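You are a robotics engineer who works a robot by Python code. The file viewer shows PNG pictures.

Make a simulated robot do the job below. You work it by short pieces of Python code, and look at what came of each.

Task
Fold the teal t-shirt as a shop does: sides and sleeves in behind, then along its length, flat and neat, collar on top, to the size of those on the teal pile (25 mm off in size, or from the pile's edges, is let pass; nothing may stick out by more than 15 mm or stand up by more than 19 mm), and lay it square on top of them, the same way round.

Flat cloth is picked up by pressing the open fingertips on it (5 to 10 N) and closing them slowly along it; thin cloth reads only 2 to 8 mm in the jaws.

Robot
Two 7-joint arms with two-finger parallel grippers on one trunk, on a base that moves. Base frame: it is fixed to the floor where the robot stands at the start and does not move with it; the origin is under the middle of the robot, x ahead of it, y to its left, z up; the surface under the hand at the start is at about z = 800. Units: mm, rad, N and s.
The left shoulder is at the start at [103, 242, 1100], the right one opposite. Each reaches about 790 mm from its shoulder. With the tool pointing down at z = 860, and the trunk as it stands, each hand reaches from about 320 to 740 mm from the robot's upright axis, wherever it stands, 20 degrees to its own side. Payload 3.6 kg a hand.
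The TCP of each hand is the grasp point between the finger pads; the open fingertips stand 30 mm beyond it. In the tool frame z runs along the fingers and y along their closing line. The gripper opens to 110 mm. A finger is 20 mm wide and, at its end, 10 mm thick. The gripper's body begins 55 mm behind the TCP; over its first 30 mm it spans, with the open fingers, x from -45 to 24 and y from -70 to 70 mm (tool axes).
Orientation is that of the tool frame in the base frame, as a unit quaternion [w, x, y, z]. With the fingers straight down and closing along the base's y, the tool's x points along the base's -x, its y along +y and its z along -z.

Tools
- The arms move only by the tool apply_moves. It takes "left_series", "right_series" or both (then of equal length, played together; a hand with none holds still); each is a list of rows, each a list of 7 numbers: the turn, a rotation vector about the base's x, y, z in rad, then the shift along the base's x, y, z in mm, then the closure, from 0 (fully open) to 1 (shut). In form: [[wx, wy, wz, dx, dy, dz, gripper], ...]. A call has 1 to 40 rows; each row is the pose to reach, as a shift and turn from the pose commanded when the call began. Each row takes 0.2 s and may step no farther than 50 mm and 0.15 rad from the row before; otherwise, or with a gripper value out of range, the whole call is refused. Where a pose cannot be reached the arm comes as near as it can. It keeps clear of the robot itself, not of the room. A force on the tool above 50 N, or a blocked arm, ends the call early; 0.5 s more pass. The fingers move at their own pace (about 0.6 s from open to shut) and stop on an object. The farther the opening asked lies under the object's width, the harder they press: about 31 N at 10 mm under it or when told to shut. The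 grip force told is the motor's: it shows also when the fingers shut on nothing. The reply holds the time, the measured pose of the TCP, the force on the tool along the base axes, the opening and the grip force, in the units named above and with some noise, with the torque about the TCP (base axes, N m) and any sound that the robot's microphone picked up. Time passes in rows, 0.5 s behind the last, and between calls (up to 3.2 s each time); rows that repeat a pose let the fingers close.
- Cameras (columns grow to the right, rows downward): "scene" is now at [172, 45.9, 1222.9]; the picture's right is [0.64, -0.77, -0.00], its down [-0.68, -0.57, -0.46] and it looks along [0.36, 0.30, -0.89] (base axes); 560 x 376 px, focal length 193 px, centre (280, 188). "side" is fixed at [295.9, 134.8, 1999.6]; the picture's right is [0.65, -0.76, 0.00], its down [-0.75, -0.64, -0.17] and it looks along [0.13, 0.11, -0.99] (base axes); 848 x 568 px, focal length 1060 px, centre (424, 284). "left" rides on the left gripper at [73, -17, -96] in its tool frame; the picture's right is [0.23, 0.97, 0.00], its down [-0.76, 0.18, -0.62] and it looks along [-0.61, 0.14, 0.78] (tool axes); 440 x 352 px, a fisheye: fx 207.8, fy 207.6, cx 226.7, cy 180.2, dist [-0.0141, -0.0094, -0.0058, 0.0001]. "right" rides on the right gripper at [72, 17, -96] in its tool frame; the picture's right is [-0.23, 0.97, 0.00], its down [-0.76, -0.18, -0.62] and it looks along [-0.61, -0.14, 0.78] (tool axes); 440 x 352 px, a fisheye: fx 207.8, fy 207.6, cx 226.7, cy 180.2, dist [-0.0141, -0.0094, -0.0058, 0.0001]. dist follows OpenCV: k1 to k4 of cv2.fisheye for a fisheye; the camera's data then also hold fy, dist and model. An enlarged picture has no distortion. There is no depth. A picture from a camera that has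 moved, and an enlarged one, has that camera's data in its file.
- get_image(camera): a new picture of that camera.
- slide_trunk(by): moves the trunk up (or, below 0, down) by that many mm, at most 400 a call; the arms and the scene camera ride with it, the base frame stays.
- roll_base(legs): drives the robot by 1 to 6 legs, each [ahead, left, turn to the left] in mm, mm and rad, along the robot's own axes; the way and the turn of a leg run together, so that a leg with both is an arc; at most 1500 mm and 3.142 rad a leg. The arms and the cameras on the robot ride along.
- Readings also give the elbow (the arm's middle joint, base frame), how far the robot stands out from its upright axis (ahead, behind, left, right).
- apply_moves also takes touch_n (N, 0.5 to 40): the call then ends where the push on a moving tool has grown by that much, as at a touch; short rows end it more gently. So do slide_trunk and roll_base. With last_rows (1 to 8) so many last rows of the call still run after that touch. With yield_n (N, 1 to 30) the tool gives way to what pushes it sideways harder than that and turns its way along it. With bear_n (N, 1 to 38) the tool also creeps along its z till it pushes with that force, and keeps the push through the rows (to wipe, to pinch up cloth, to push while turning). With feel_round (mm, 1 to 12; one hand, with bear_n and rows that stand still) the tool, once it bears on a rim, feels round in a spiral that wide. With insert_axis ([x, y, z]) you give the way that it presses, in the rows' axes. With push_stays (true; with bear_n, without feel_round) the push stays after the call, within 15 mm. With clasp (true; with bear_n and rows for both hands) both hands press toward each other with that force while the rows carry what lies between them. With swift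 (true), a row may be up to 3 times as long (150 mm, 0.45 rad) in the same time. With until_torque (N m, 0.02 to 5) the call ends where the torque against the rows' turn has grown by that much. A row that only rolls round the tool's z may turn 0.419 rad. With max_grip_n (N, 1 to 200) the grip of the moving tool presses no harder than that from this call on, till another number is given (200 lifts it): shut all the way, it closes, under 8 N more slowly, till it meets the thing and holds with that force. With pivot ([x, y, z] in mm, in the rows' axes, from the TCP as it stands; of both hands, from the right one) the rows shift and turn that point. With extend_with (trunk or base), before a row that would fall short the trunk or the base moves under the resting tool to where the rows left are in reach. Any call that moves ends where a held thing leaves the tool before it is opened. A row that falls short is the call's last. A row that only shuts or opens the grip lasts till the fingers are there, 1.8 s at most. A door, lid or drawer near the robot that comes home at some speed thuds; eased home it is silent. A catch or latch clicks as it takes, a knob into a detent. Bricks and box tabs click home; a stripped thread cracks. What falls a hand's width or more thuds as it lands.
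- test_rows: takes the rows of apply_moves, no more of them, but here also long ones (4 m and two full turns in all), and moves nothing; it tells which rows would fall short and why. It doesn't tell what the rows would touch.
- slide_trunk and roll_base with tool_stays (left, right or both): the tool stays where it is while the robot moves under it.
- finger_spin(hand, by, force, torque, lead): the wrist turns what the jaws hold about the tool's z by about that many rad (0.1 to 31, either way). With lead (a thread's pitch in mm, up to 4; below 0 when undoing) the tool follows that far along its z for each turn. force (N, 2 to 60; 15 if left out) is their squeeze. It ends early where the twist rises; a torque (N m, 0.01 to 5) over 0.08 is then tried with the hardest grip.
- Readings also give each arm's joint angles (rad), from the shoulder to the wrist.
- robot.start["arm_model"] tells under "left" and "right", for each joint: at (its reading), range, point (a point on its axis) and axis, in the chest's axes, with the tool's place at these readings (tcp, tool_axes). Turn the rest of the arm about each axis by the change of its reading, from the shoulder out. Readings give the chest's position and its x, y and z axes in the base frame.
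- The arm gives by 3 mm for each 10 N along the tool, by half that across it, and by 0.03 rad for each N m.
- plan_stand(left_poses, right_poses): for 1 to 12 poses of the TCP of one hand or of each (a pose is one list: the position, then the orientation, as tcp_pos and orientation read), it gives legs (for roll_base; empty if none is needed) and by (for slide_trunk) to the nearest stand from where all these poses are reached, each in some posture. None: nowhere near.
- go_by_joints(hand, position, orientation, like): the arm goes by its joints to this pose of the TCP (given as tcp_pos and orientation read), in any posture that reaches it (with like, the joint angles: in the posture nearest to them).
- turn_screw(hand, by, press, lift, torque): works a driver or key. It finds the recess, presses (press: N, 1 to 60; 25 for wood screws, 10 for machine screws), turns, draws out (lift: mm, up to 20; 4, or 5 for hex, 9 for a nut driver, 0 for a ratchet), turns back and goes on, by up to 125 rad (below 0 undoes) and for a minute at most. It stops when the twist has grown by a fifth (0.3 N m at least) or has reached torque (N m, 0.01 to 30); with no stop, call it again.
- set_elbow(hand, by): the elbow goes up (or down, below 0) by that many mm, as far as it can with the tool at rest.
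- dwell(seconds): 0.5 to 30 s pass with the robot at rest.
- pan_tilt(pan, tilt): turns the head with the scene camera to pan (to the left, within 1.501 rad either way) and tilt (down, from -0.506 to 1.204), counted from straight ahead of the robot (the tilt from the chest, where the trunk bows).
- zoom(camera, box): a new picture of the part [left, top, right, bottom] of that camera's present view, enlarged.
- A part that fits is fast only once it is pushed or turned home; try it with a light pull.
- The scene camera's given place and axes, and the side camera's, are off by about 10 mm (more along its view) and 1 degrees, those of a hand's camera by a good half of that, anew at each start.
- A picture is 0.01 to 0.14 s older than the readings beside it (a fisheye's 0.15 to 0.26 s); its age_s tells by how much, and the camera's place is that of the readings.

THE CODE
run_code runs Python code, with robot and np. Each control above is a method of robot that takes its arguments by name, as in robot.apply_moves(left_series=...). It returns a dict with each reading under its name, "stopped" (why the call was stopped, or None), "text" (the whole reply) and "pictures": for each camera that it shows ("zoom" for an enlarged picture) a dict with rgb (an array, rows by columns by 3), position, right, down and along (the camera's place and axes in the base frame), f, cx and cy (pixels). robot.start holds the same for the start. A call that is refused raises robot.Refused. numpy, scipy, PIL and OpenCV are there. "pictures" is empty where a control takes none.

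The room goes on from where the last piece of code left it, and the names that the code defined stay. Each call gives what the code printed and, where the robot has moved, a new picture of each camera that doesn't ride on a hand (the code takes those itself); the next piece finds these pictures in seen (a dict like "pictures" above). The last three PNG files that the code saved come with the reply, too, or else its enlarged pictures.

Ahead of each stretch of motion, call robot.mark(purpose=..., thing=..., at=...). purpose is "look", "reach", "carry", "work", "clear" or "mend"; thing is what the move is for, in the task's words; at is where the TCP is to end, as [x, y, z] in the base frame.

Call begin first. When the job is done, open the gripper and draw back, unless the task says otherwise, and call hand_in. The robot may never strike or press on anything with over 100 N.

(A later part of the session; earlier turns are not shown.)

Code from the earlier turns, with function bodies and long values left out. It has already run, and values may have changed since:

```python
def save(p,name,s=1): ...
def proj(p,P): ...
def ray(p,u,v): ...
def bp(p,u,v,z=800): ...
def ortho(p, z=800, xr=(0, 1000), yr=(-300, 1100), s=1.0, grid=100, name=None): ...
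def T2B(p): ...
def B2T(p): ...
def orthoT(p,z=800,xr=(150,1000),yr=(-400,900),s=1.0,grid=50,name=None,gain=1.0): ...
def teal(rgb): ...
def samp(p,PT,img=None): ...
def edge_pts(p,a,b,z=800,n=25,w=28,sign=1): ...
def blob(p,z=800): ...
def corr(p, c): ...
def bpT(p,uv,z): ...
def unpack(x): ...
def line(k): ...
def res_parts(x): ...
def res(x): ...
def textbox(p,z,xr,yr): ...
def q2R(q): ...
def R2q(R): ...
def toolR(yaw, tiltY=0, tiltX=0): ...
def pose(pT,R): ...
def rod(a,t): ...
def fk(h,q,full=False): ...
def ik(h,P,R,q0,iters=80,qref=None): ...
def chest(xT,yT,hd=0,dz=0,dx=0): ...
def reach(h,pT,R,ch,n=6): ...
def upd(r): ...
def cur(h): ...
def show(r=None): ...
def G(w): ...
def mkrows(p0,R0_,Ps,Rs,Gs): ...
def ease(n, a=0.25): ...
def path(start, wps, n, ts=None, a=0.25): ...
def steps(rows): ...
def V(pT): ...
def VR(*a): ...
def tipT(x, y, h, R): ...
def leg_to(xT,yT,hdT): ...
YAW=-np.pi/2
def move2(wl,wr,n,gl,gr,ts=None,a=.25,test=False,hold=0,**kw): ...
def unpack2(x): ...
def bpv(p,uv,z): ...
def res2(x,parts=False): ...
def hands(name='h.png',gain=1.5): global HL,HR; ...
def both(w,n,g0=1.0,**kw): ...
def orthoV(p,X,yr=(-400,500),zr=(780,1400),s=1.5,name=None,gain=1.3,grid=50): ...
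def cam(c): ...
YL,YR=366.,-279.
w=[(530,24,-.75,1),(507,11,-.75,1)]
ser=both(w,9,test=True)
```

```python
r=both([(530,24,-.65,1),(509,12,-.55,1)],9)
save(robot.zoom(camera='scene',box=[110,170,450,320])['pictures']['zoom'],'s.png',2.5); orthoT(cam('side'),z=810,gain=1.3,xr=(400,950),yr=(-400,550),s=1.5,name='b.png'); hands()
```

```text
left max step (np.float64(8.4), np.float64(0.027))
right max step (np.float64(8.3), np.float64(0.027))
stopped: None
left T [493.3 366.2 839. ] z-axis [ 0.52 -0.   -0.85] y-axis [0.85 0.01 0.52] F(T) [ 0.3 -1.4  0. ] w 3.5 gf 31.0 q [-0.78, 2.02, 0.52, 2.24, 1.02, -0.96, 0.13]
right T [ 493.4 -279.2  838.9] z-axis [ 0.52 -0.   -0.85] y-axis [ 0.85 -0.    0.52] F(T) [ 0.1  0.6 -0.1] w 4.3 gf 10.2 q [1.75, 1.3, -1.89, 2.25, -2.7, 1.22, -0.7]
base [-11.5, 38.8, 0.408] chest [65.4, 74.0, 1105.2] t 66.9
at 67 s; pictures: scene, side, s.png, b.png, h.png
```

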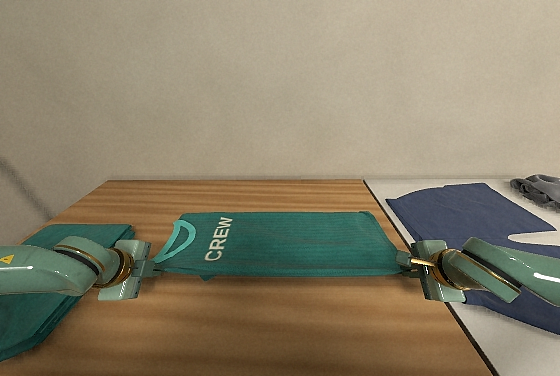

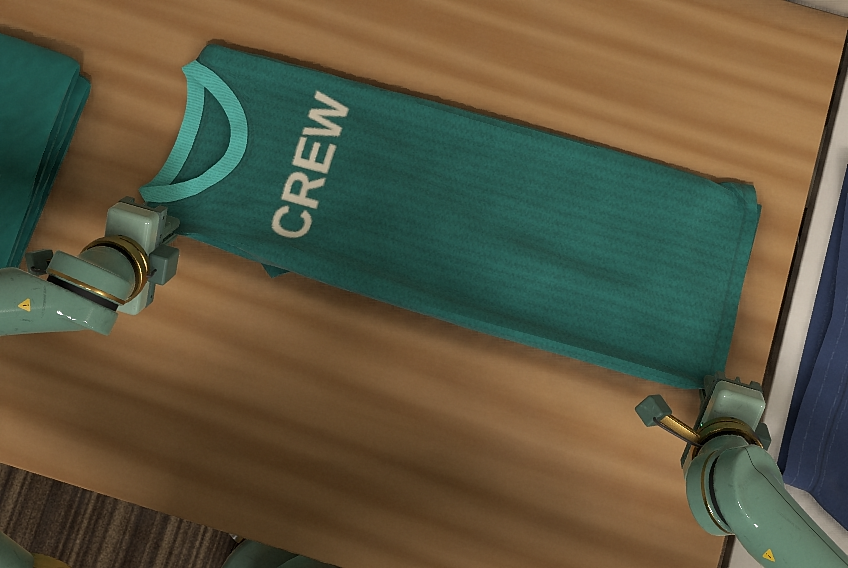

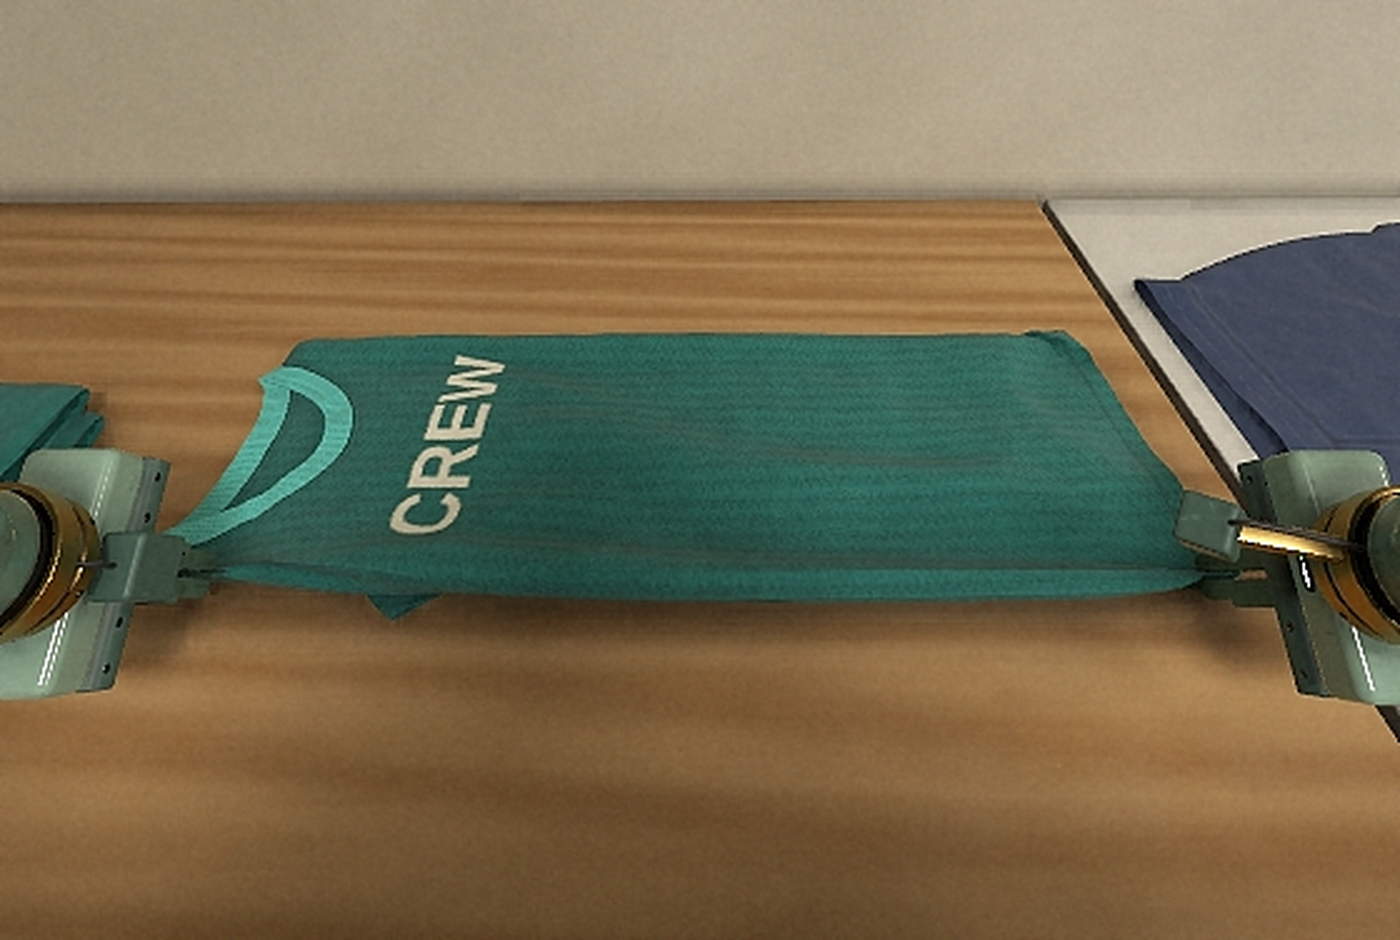

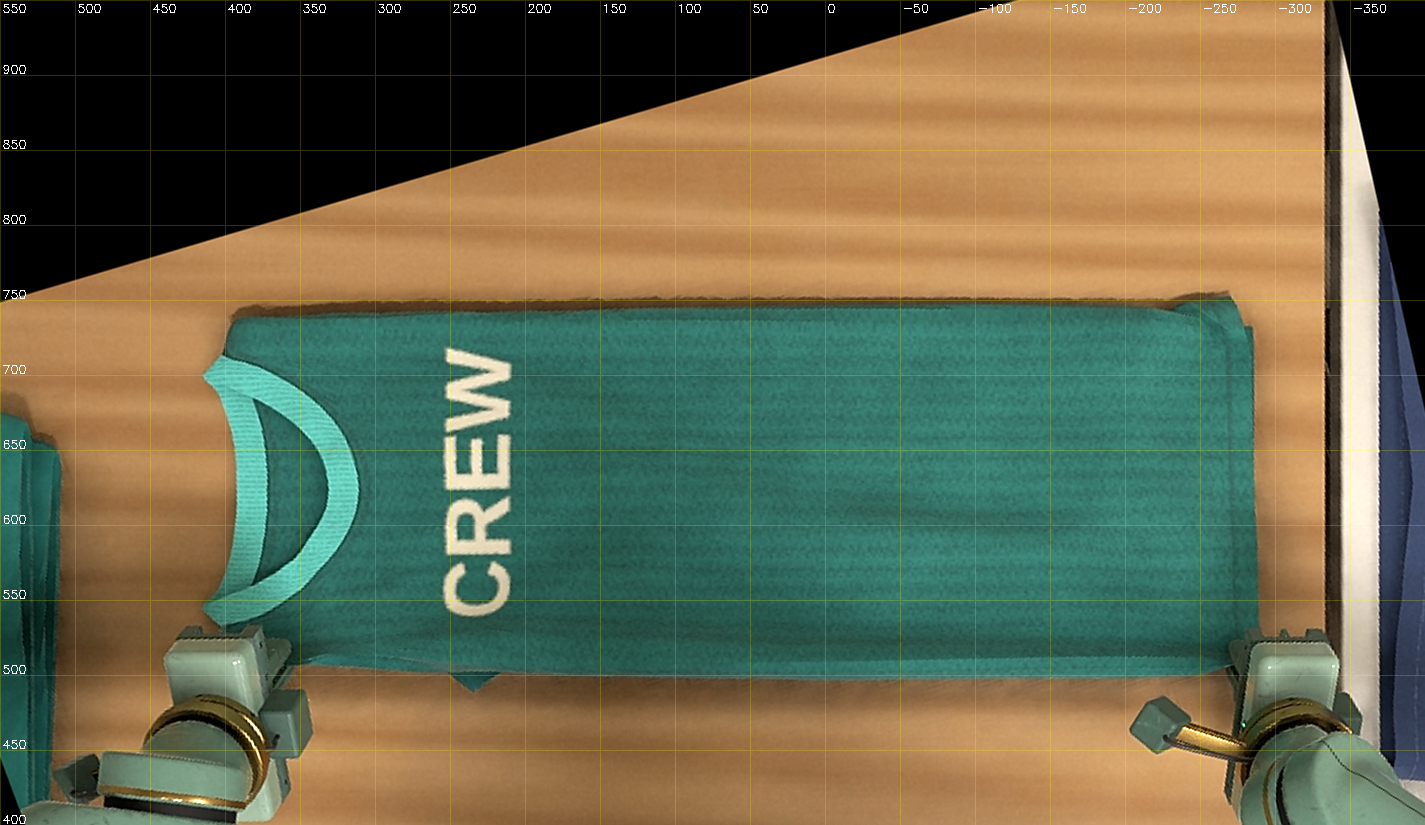

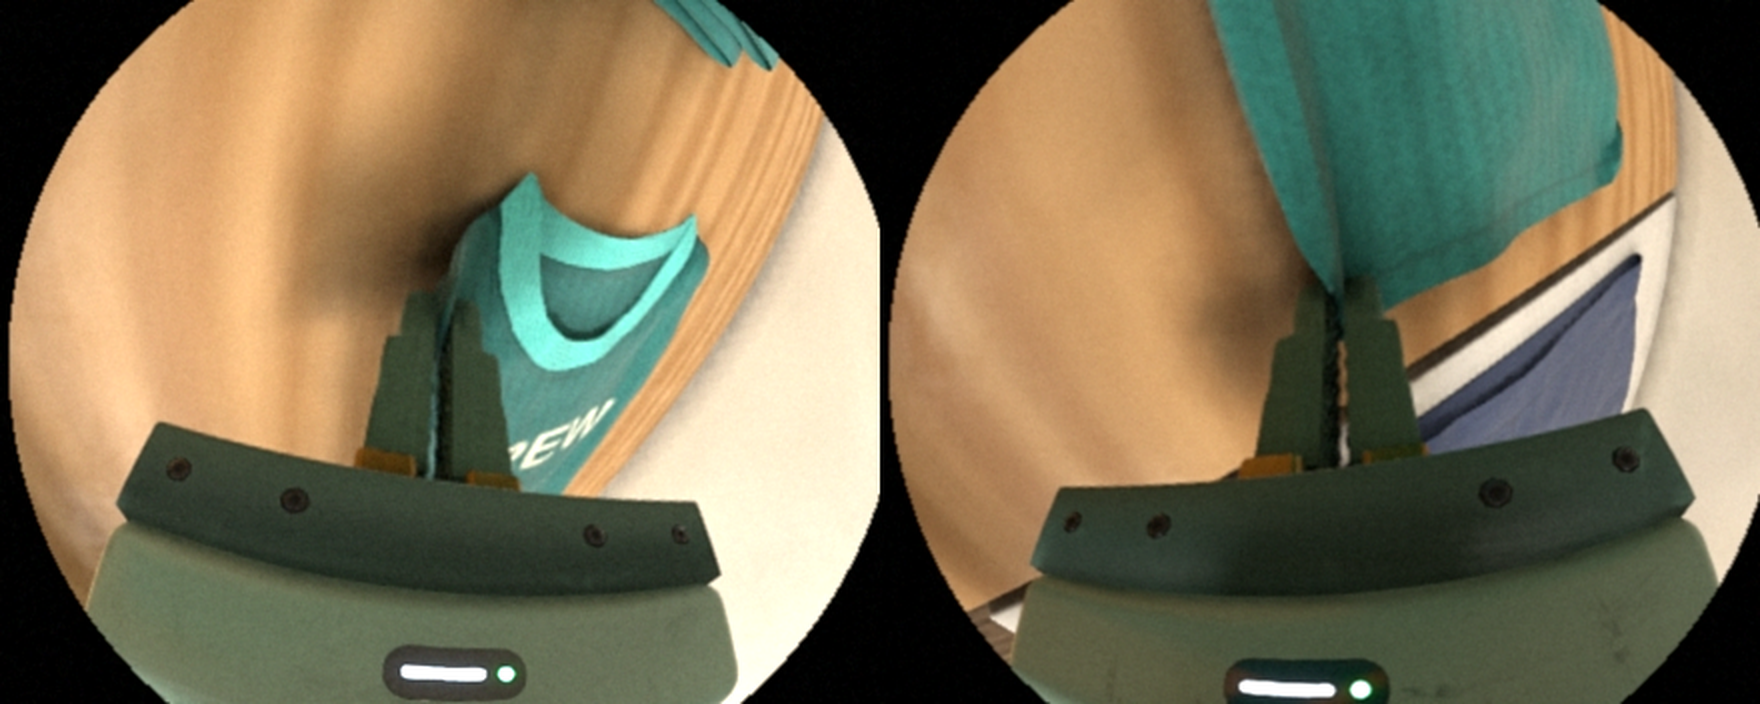

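```python
w=[(555,62,-.6,1),(612,135,-.65,1),(618,190,-.7,1)]
ser=both(w,16,test=True)
if 'every row' in robot.test_rows(**ser)['text']:
    robot.mark(purpose='mend',thing='teal t-shirt: widen the strip by rolling the far fold',at=[float(v) for v in T2B(tipT(478,YL,11,toolR(YAW,-.5)))])
    r=both(w,16)
    save(robot.zoom(camera='scene',box=[110,140,450,320])['pictures']['zoom'],'s.png',2.5); orthoT(cam('side'),z=805,gain=1.3,xr=(400,950),yr=(-400,550),s=1.5,name='b.png'); hands()
```

```text
left max step (np.float64(17.3), np.float64(0.015))
right max step (np.float64(17.3), np.float64(0.015))
every row is in reach
left max step (np.float64(17.3), np.float64(0.015))
right max step (np.float64(17.3), np.float64(0.015))
stopped: None
left T [ 598.8  366.7 1013.7] z-axis [ 0.64  0.   -0.77] y-axis [ 0.77 -0.    0.64] F(T) [ 0.  -1.2 -0.4] w 3.5 gf 31.1 q [-0.45, 2.19, 0.62, 1.96, 1.58, -0.93, -0.27]
right T [ 599.2 -278.7 1013.3] z-axis [ 0.65  0.01 -0.76] y-axis [0.76 0.   0.65] F(T) [-0.3  0.5 -0.6] w 4.3 gf 10.5 q [2.06, 1.14, -1.7, 1.97, -2.36, 1.38, -1.04]
base [-11.5, 38.8, 0.408] chest [65.4, 74.3, 1104.8] t 70.8
at 72 s; pictures: scene, side, s.png, b.png, h.png
```

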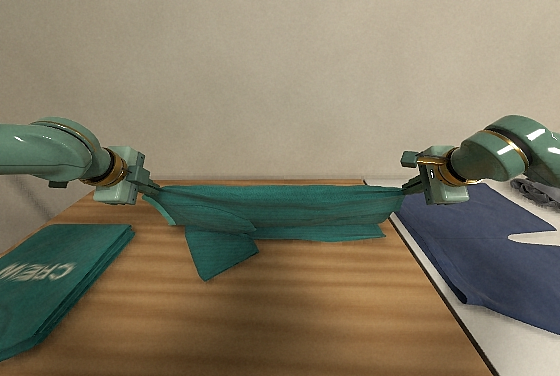

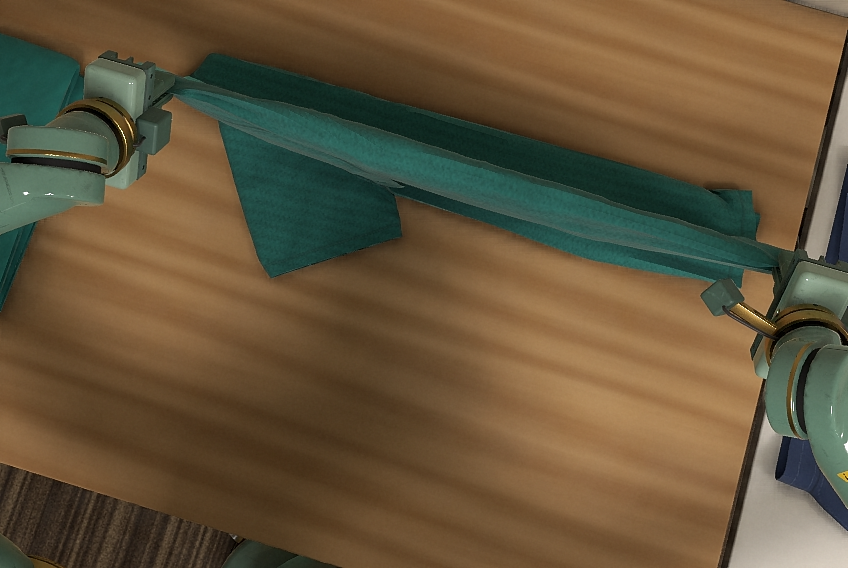

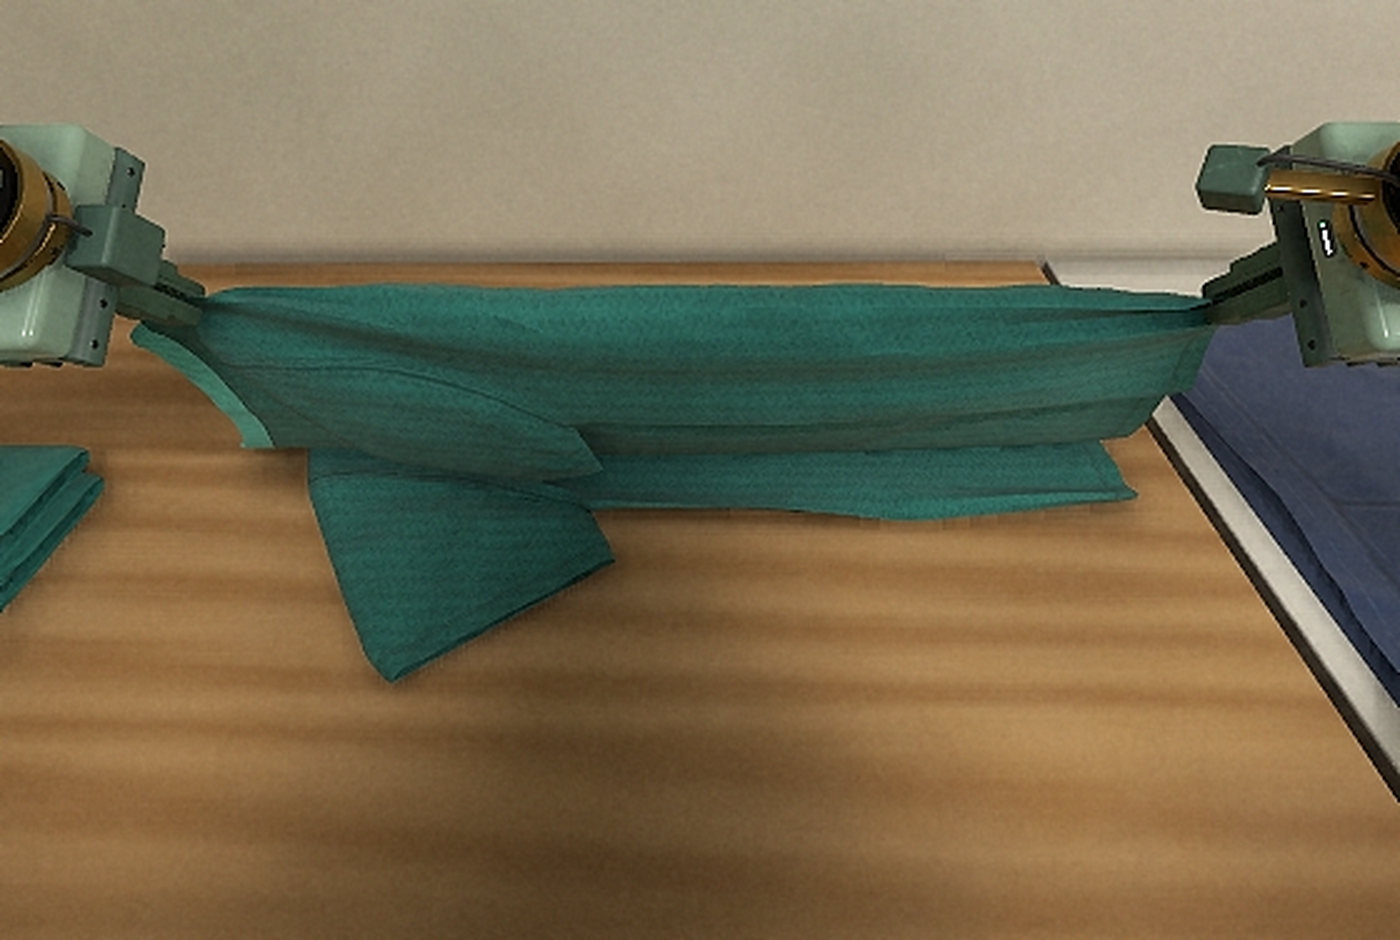

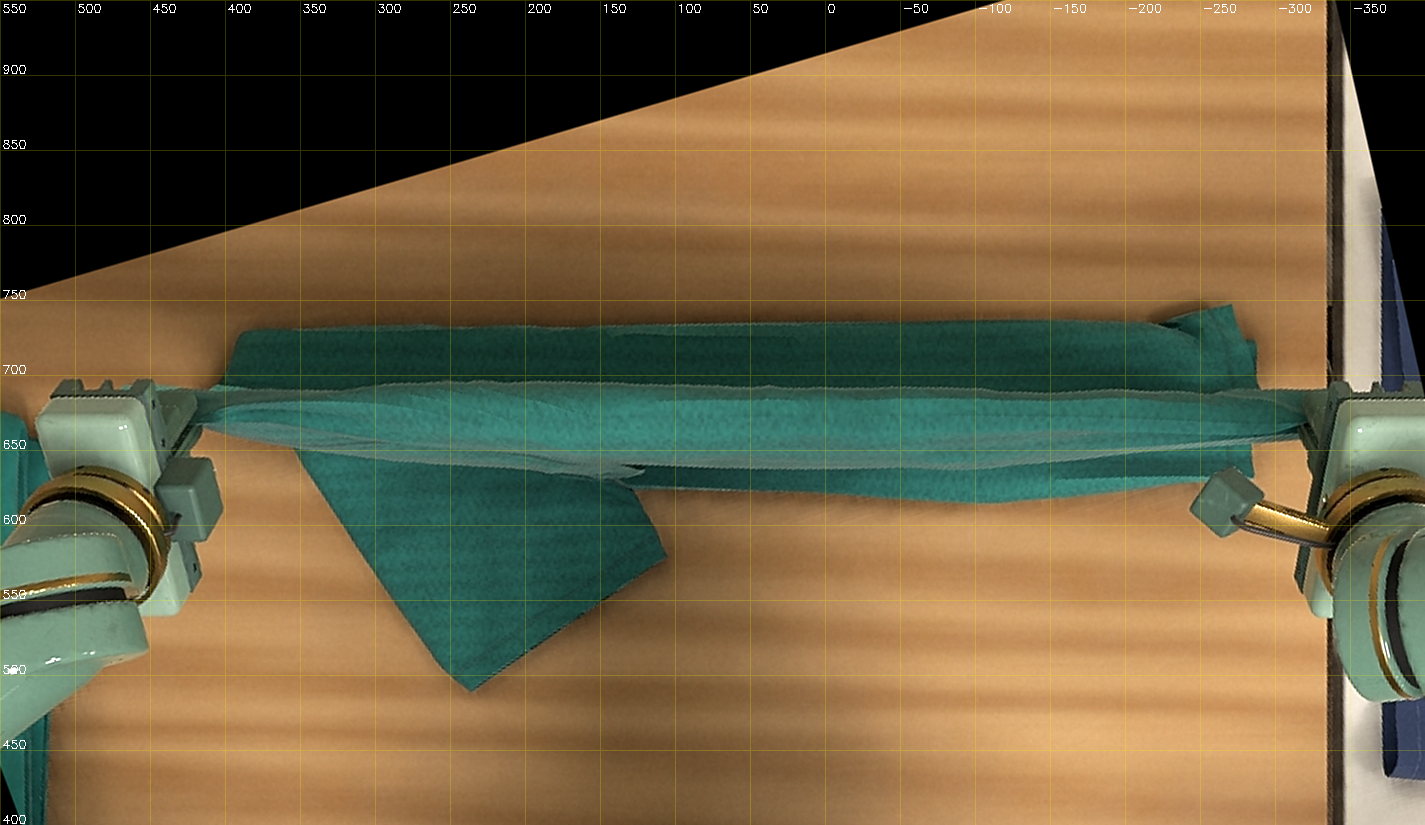

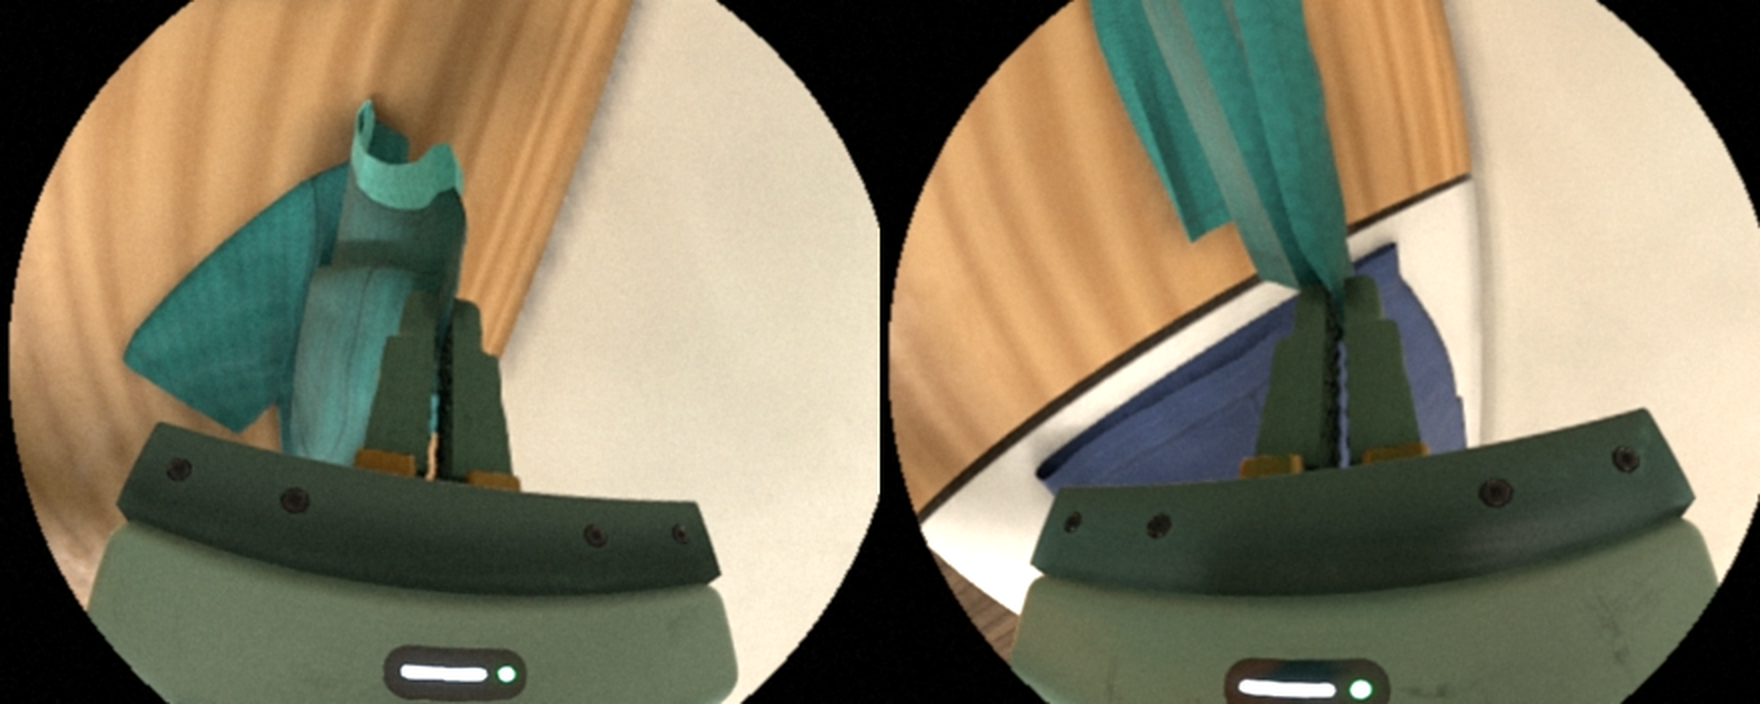

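```python
save(robot.zoom(camera='side',box=[660,160,800,255])['pictures']['zoom'],'c.png',1.5)
save(robot.zoom(camera='right',box=[120,40,250,170])['pictures']['zoom'],'b.png',2)
```

```text
at 72 s; pictures: c.png, b.png
```

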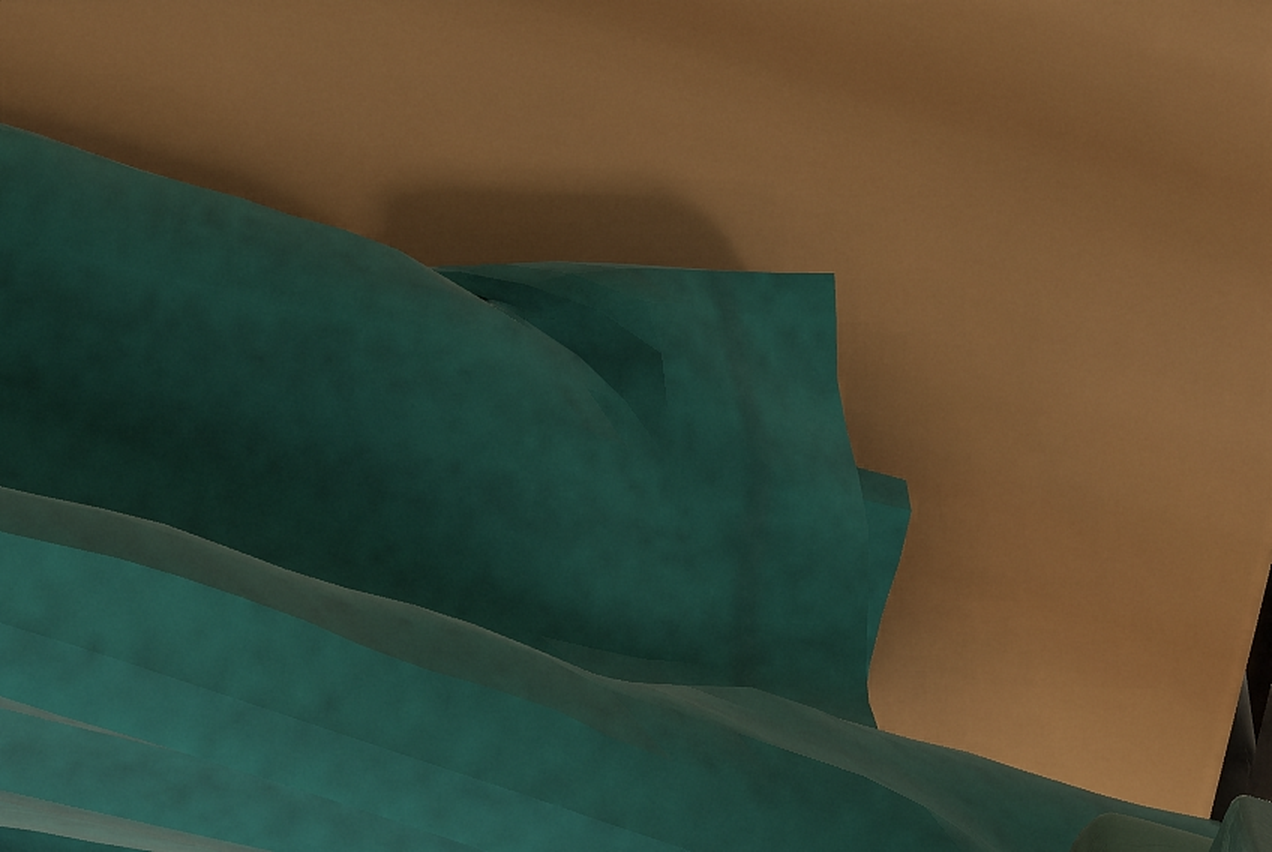

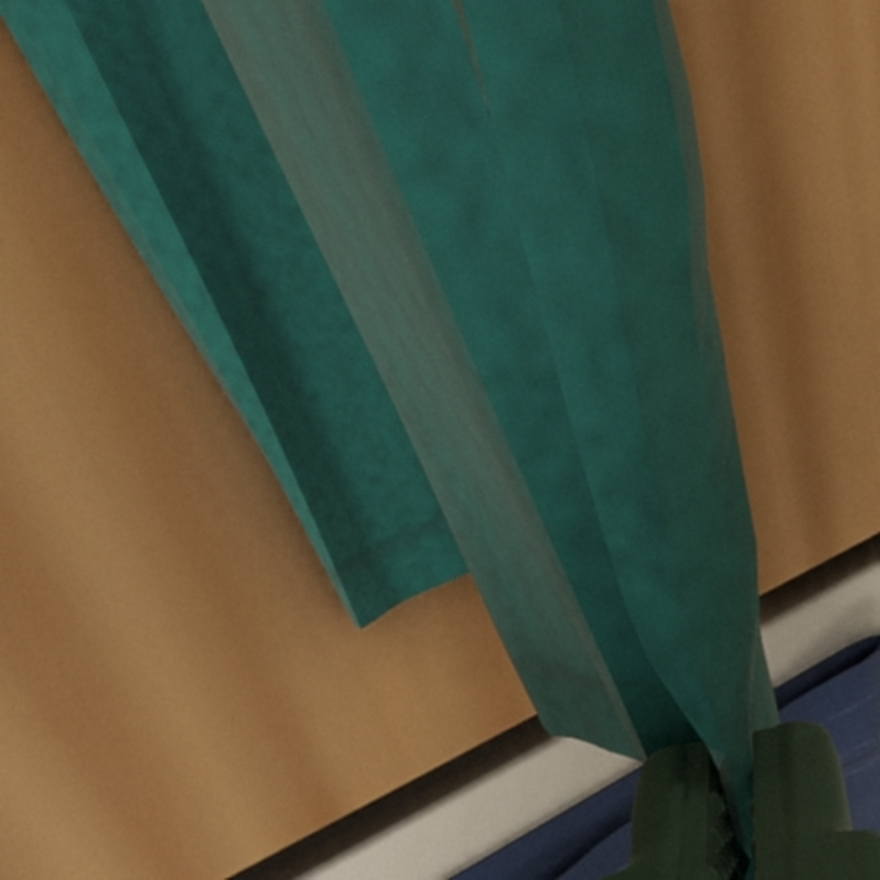

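```python
w=[(668,236,-.75,1),(728,280,-.8,1)]
ser=both(w,10,test=True)
if 'every row' in robot.test_rows(**ser)['text']:
    r=both(w,10)
    save(robot.zoom(camera='scene',box=[130,100,430,300])['pictures']['zoom'],'s.png',2.5); orthoT(cam('side'),z=805,gain=1.3,xr=(400,950),yr=(-400,550),s=1.5,name='b.png'); hands()
```

```text
left max step (np.float64(17.0), np.float64(0.013))
right max step (np.float64(17.0), np.float64(0.012))
every row is in reach
left max step (np.float64(17.0), np.float64(0.013))
right max step (np.float64(17.0), np.float64(0.012))
stopped: None
left T [ 707.1  365.5 1101.4] z-axis [ 0.72  0.   -0.7 ] y-axis [ 0.7  -0.    0.72] F(T) [-0.4 -1.  -0.6] w 3.5 gf 30.7 q [-0.58, 2.43, 0.78, 1.45, 1.88, -0.88, -0.62]
right T [ 705.6 -279.2 1101.7] z-axis [ 0.72 -0.   -0.7 ] y-axis [0.7  0.   0.72] F(T) [-0.4  0.1 -0.7] w 4.3 gf 10.8 q [2.12, 0.86, -1.62, 1.46, -2.24, 1.34, -1.28]
base [-11.5, 38.8, 0.408] chest [65.6, 74.2, 1104.8] t 74.2
at 75 s; pictures: scene, side, s.png, b.png, h.png
```

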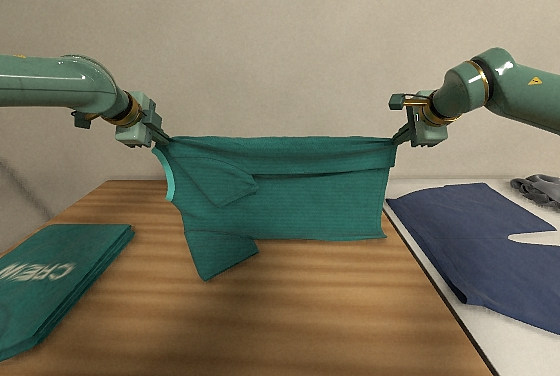

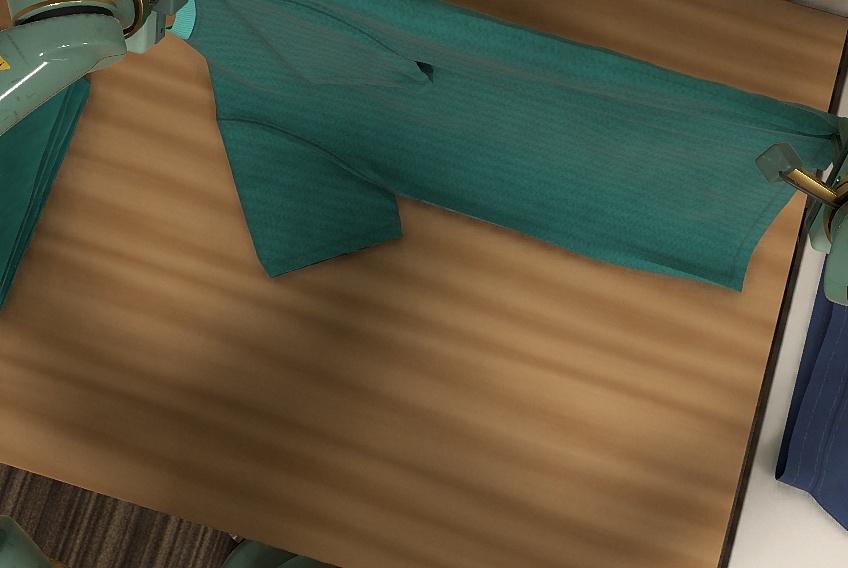

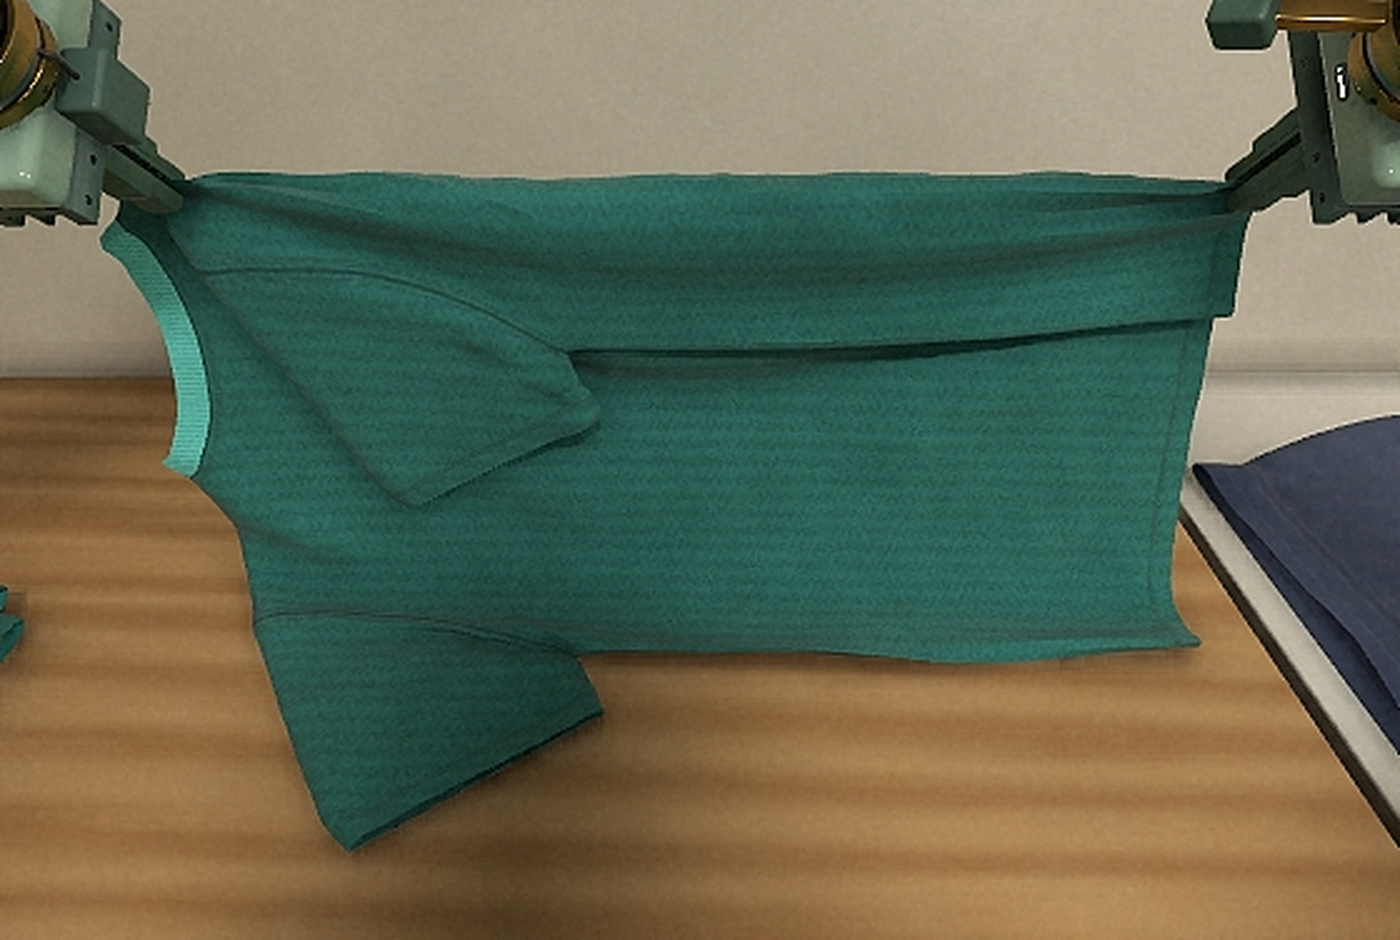

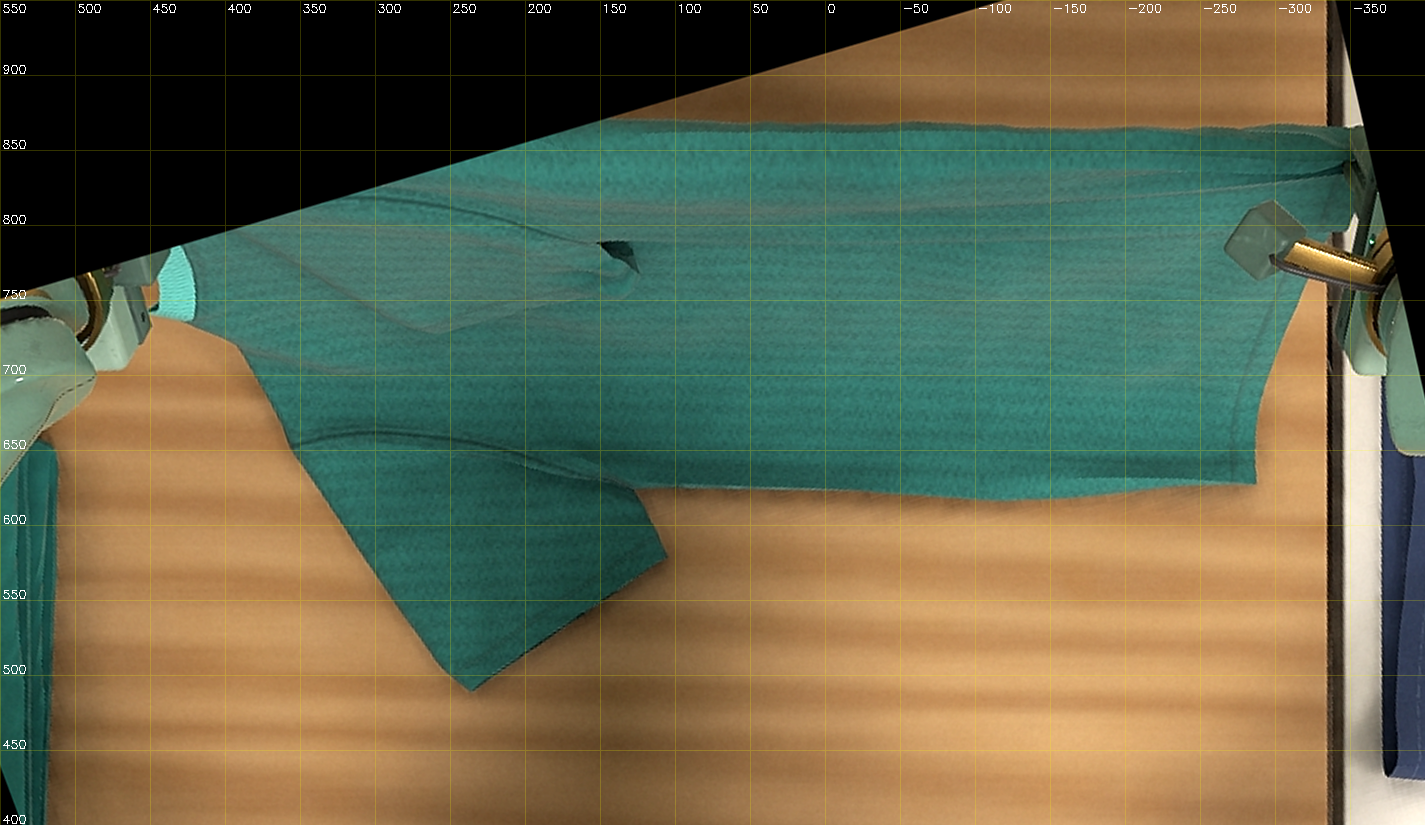

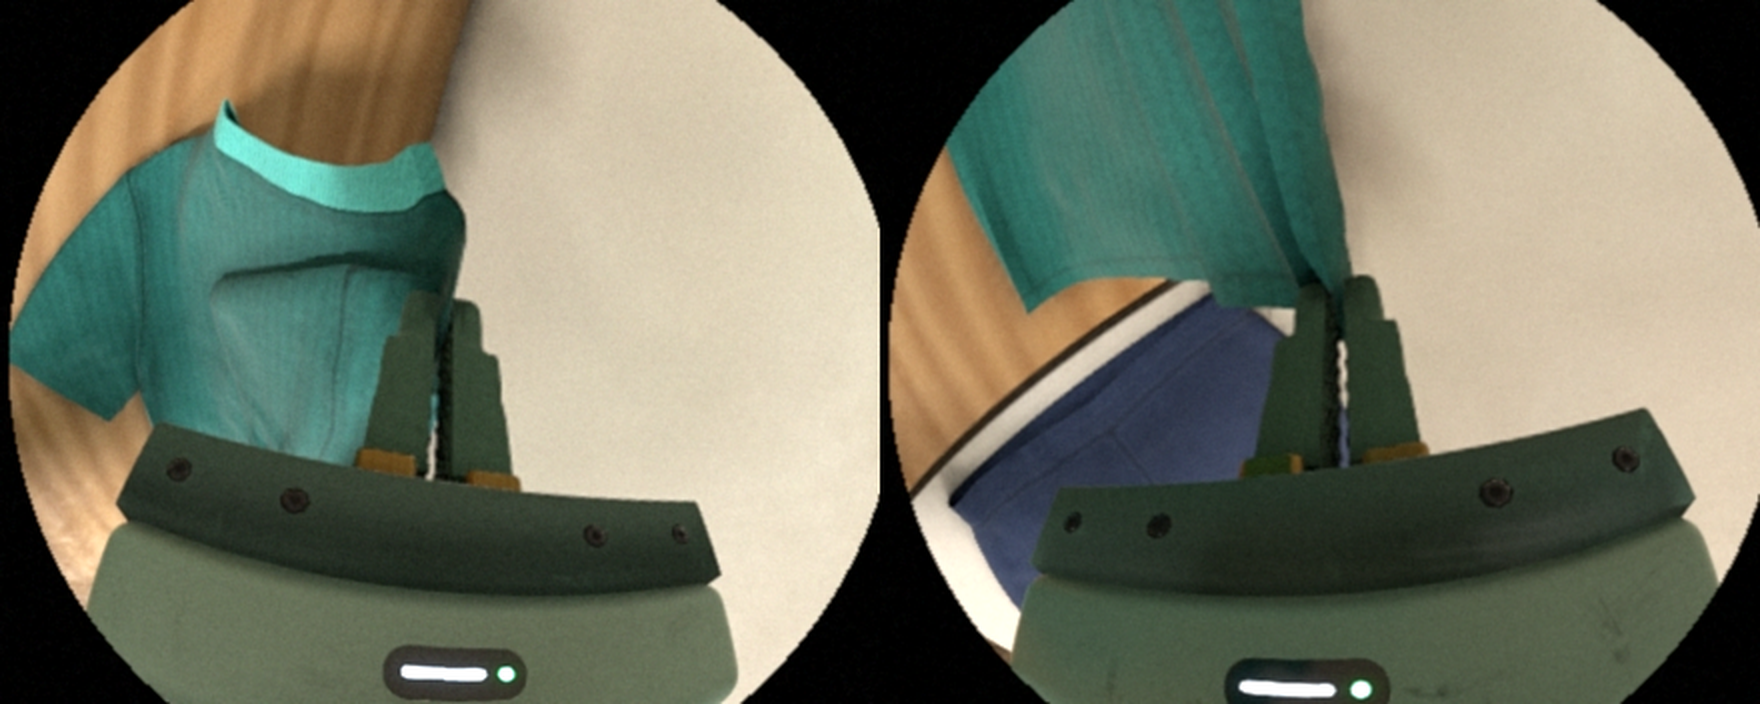

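```python
robot.mark(purpose='work',thing='teal t-shirt: lay the body over both sides and sleeves',at=[float(v) for v in T2B(tipT(476,YL,12,toolR(YAW,-.5)))])
w=[(690,256,-.78,1),(634,200,-.72,1),(590,156,-.66,1)]
ser=both(w,15,test=True)
if 'every row' in robot.test_rows(**ser)['text']:
    r=both(w,15)
    save(robot.zoom(camera='scene',box=[110,140,450,320])['pictures']['zoom'],'s.png',2.5); orthoT(cam('side'),z=812,gain=1.3,xr=(400,950),yr=(-400,550),s=1.5,name='b.png')
```

```text
left max step (np.float64(15.0), np.float64(0.015))
right max step (np.float64(14.9), np.float64(0.015))
every row is in reach
left max step (np.float64(15.0), np.float64(0.015))
right max step (np.float64(14.9), np.float64(0.015))
stopped: None
left T [571.4 366.3 981.1] z-axis [ 0.62  0.   -0.79] y-axis [ 0.79 -0.01  0.62] F(T) [-0.1 -1.6 -0.3] w 3.5 gf 31.6 q [-0.46, 2.14, 0.58, 2.07, 1.48, -0.95, -0.18]
right T [ 571.5 -279.6  981.2] z-axis [ 0.62  0.   -0.79] y-axis [ 0.79 -0.01  0.62] F(T) [-0.2  0.4 -0.4] w 4.3 gf 10.7 q [2.01, 1.2, -1.72, 2.07, -2.41, 1.38, -0.98]
base [-11.5, 38.8, 0.408] chest [64.8, 73.7, 1106.5] t 78.3
at 79 s; pictures: scene, side, s.png, b.png
```

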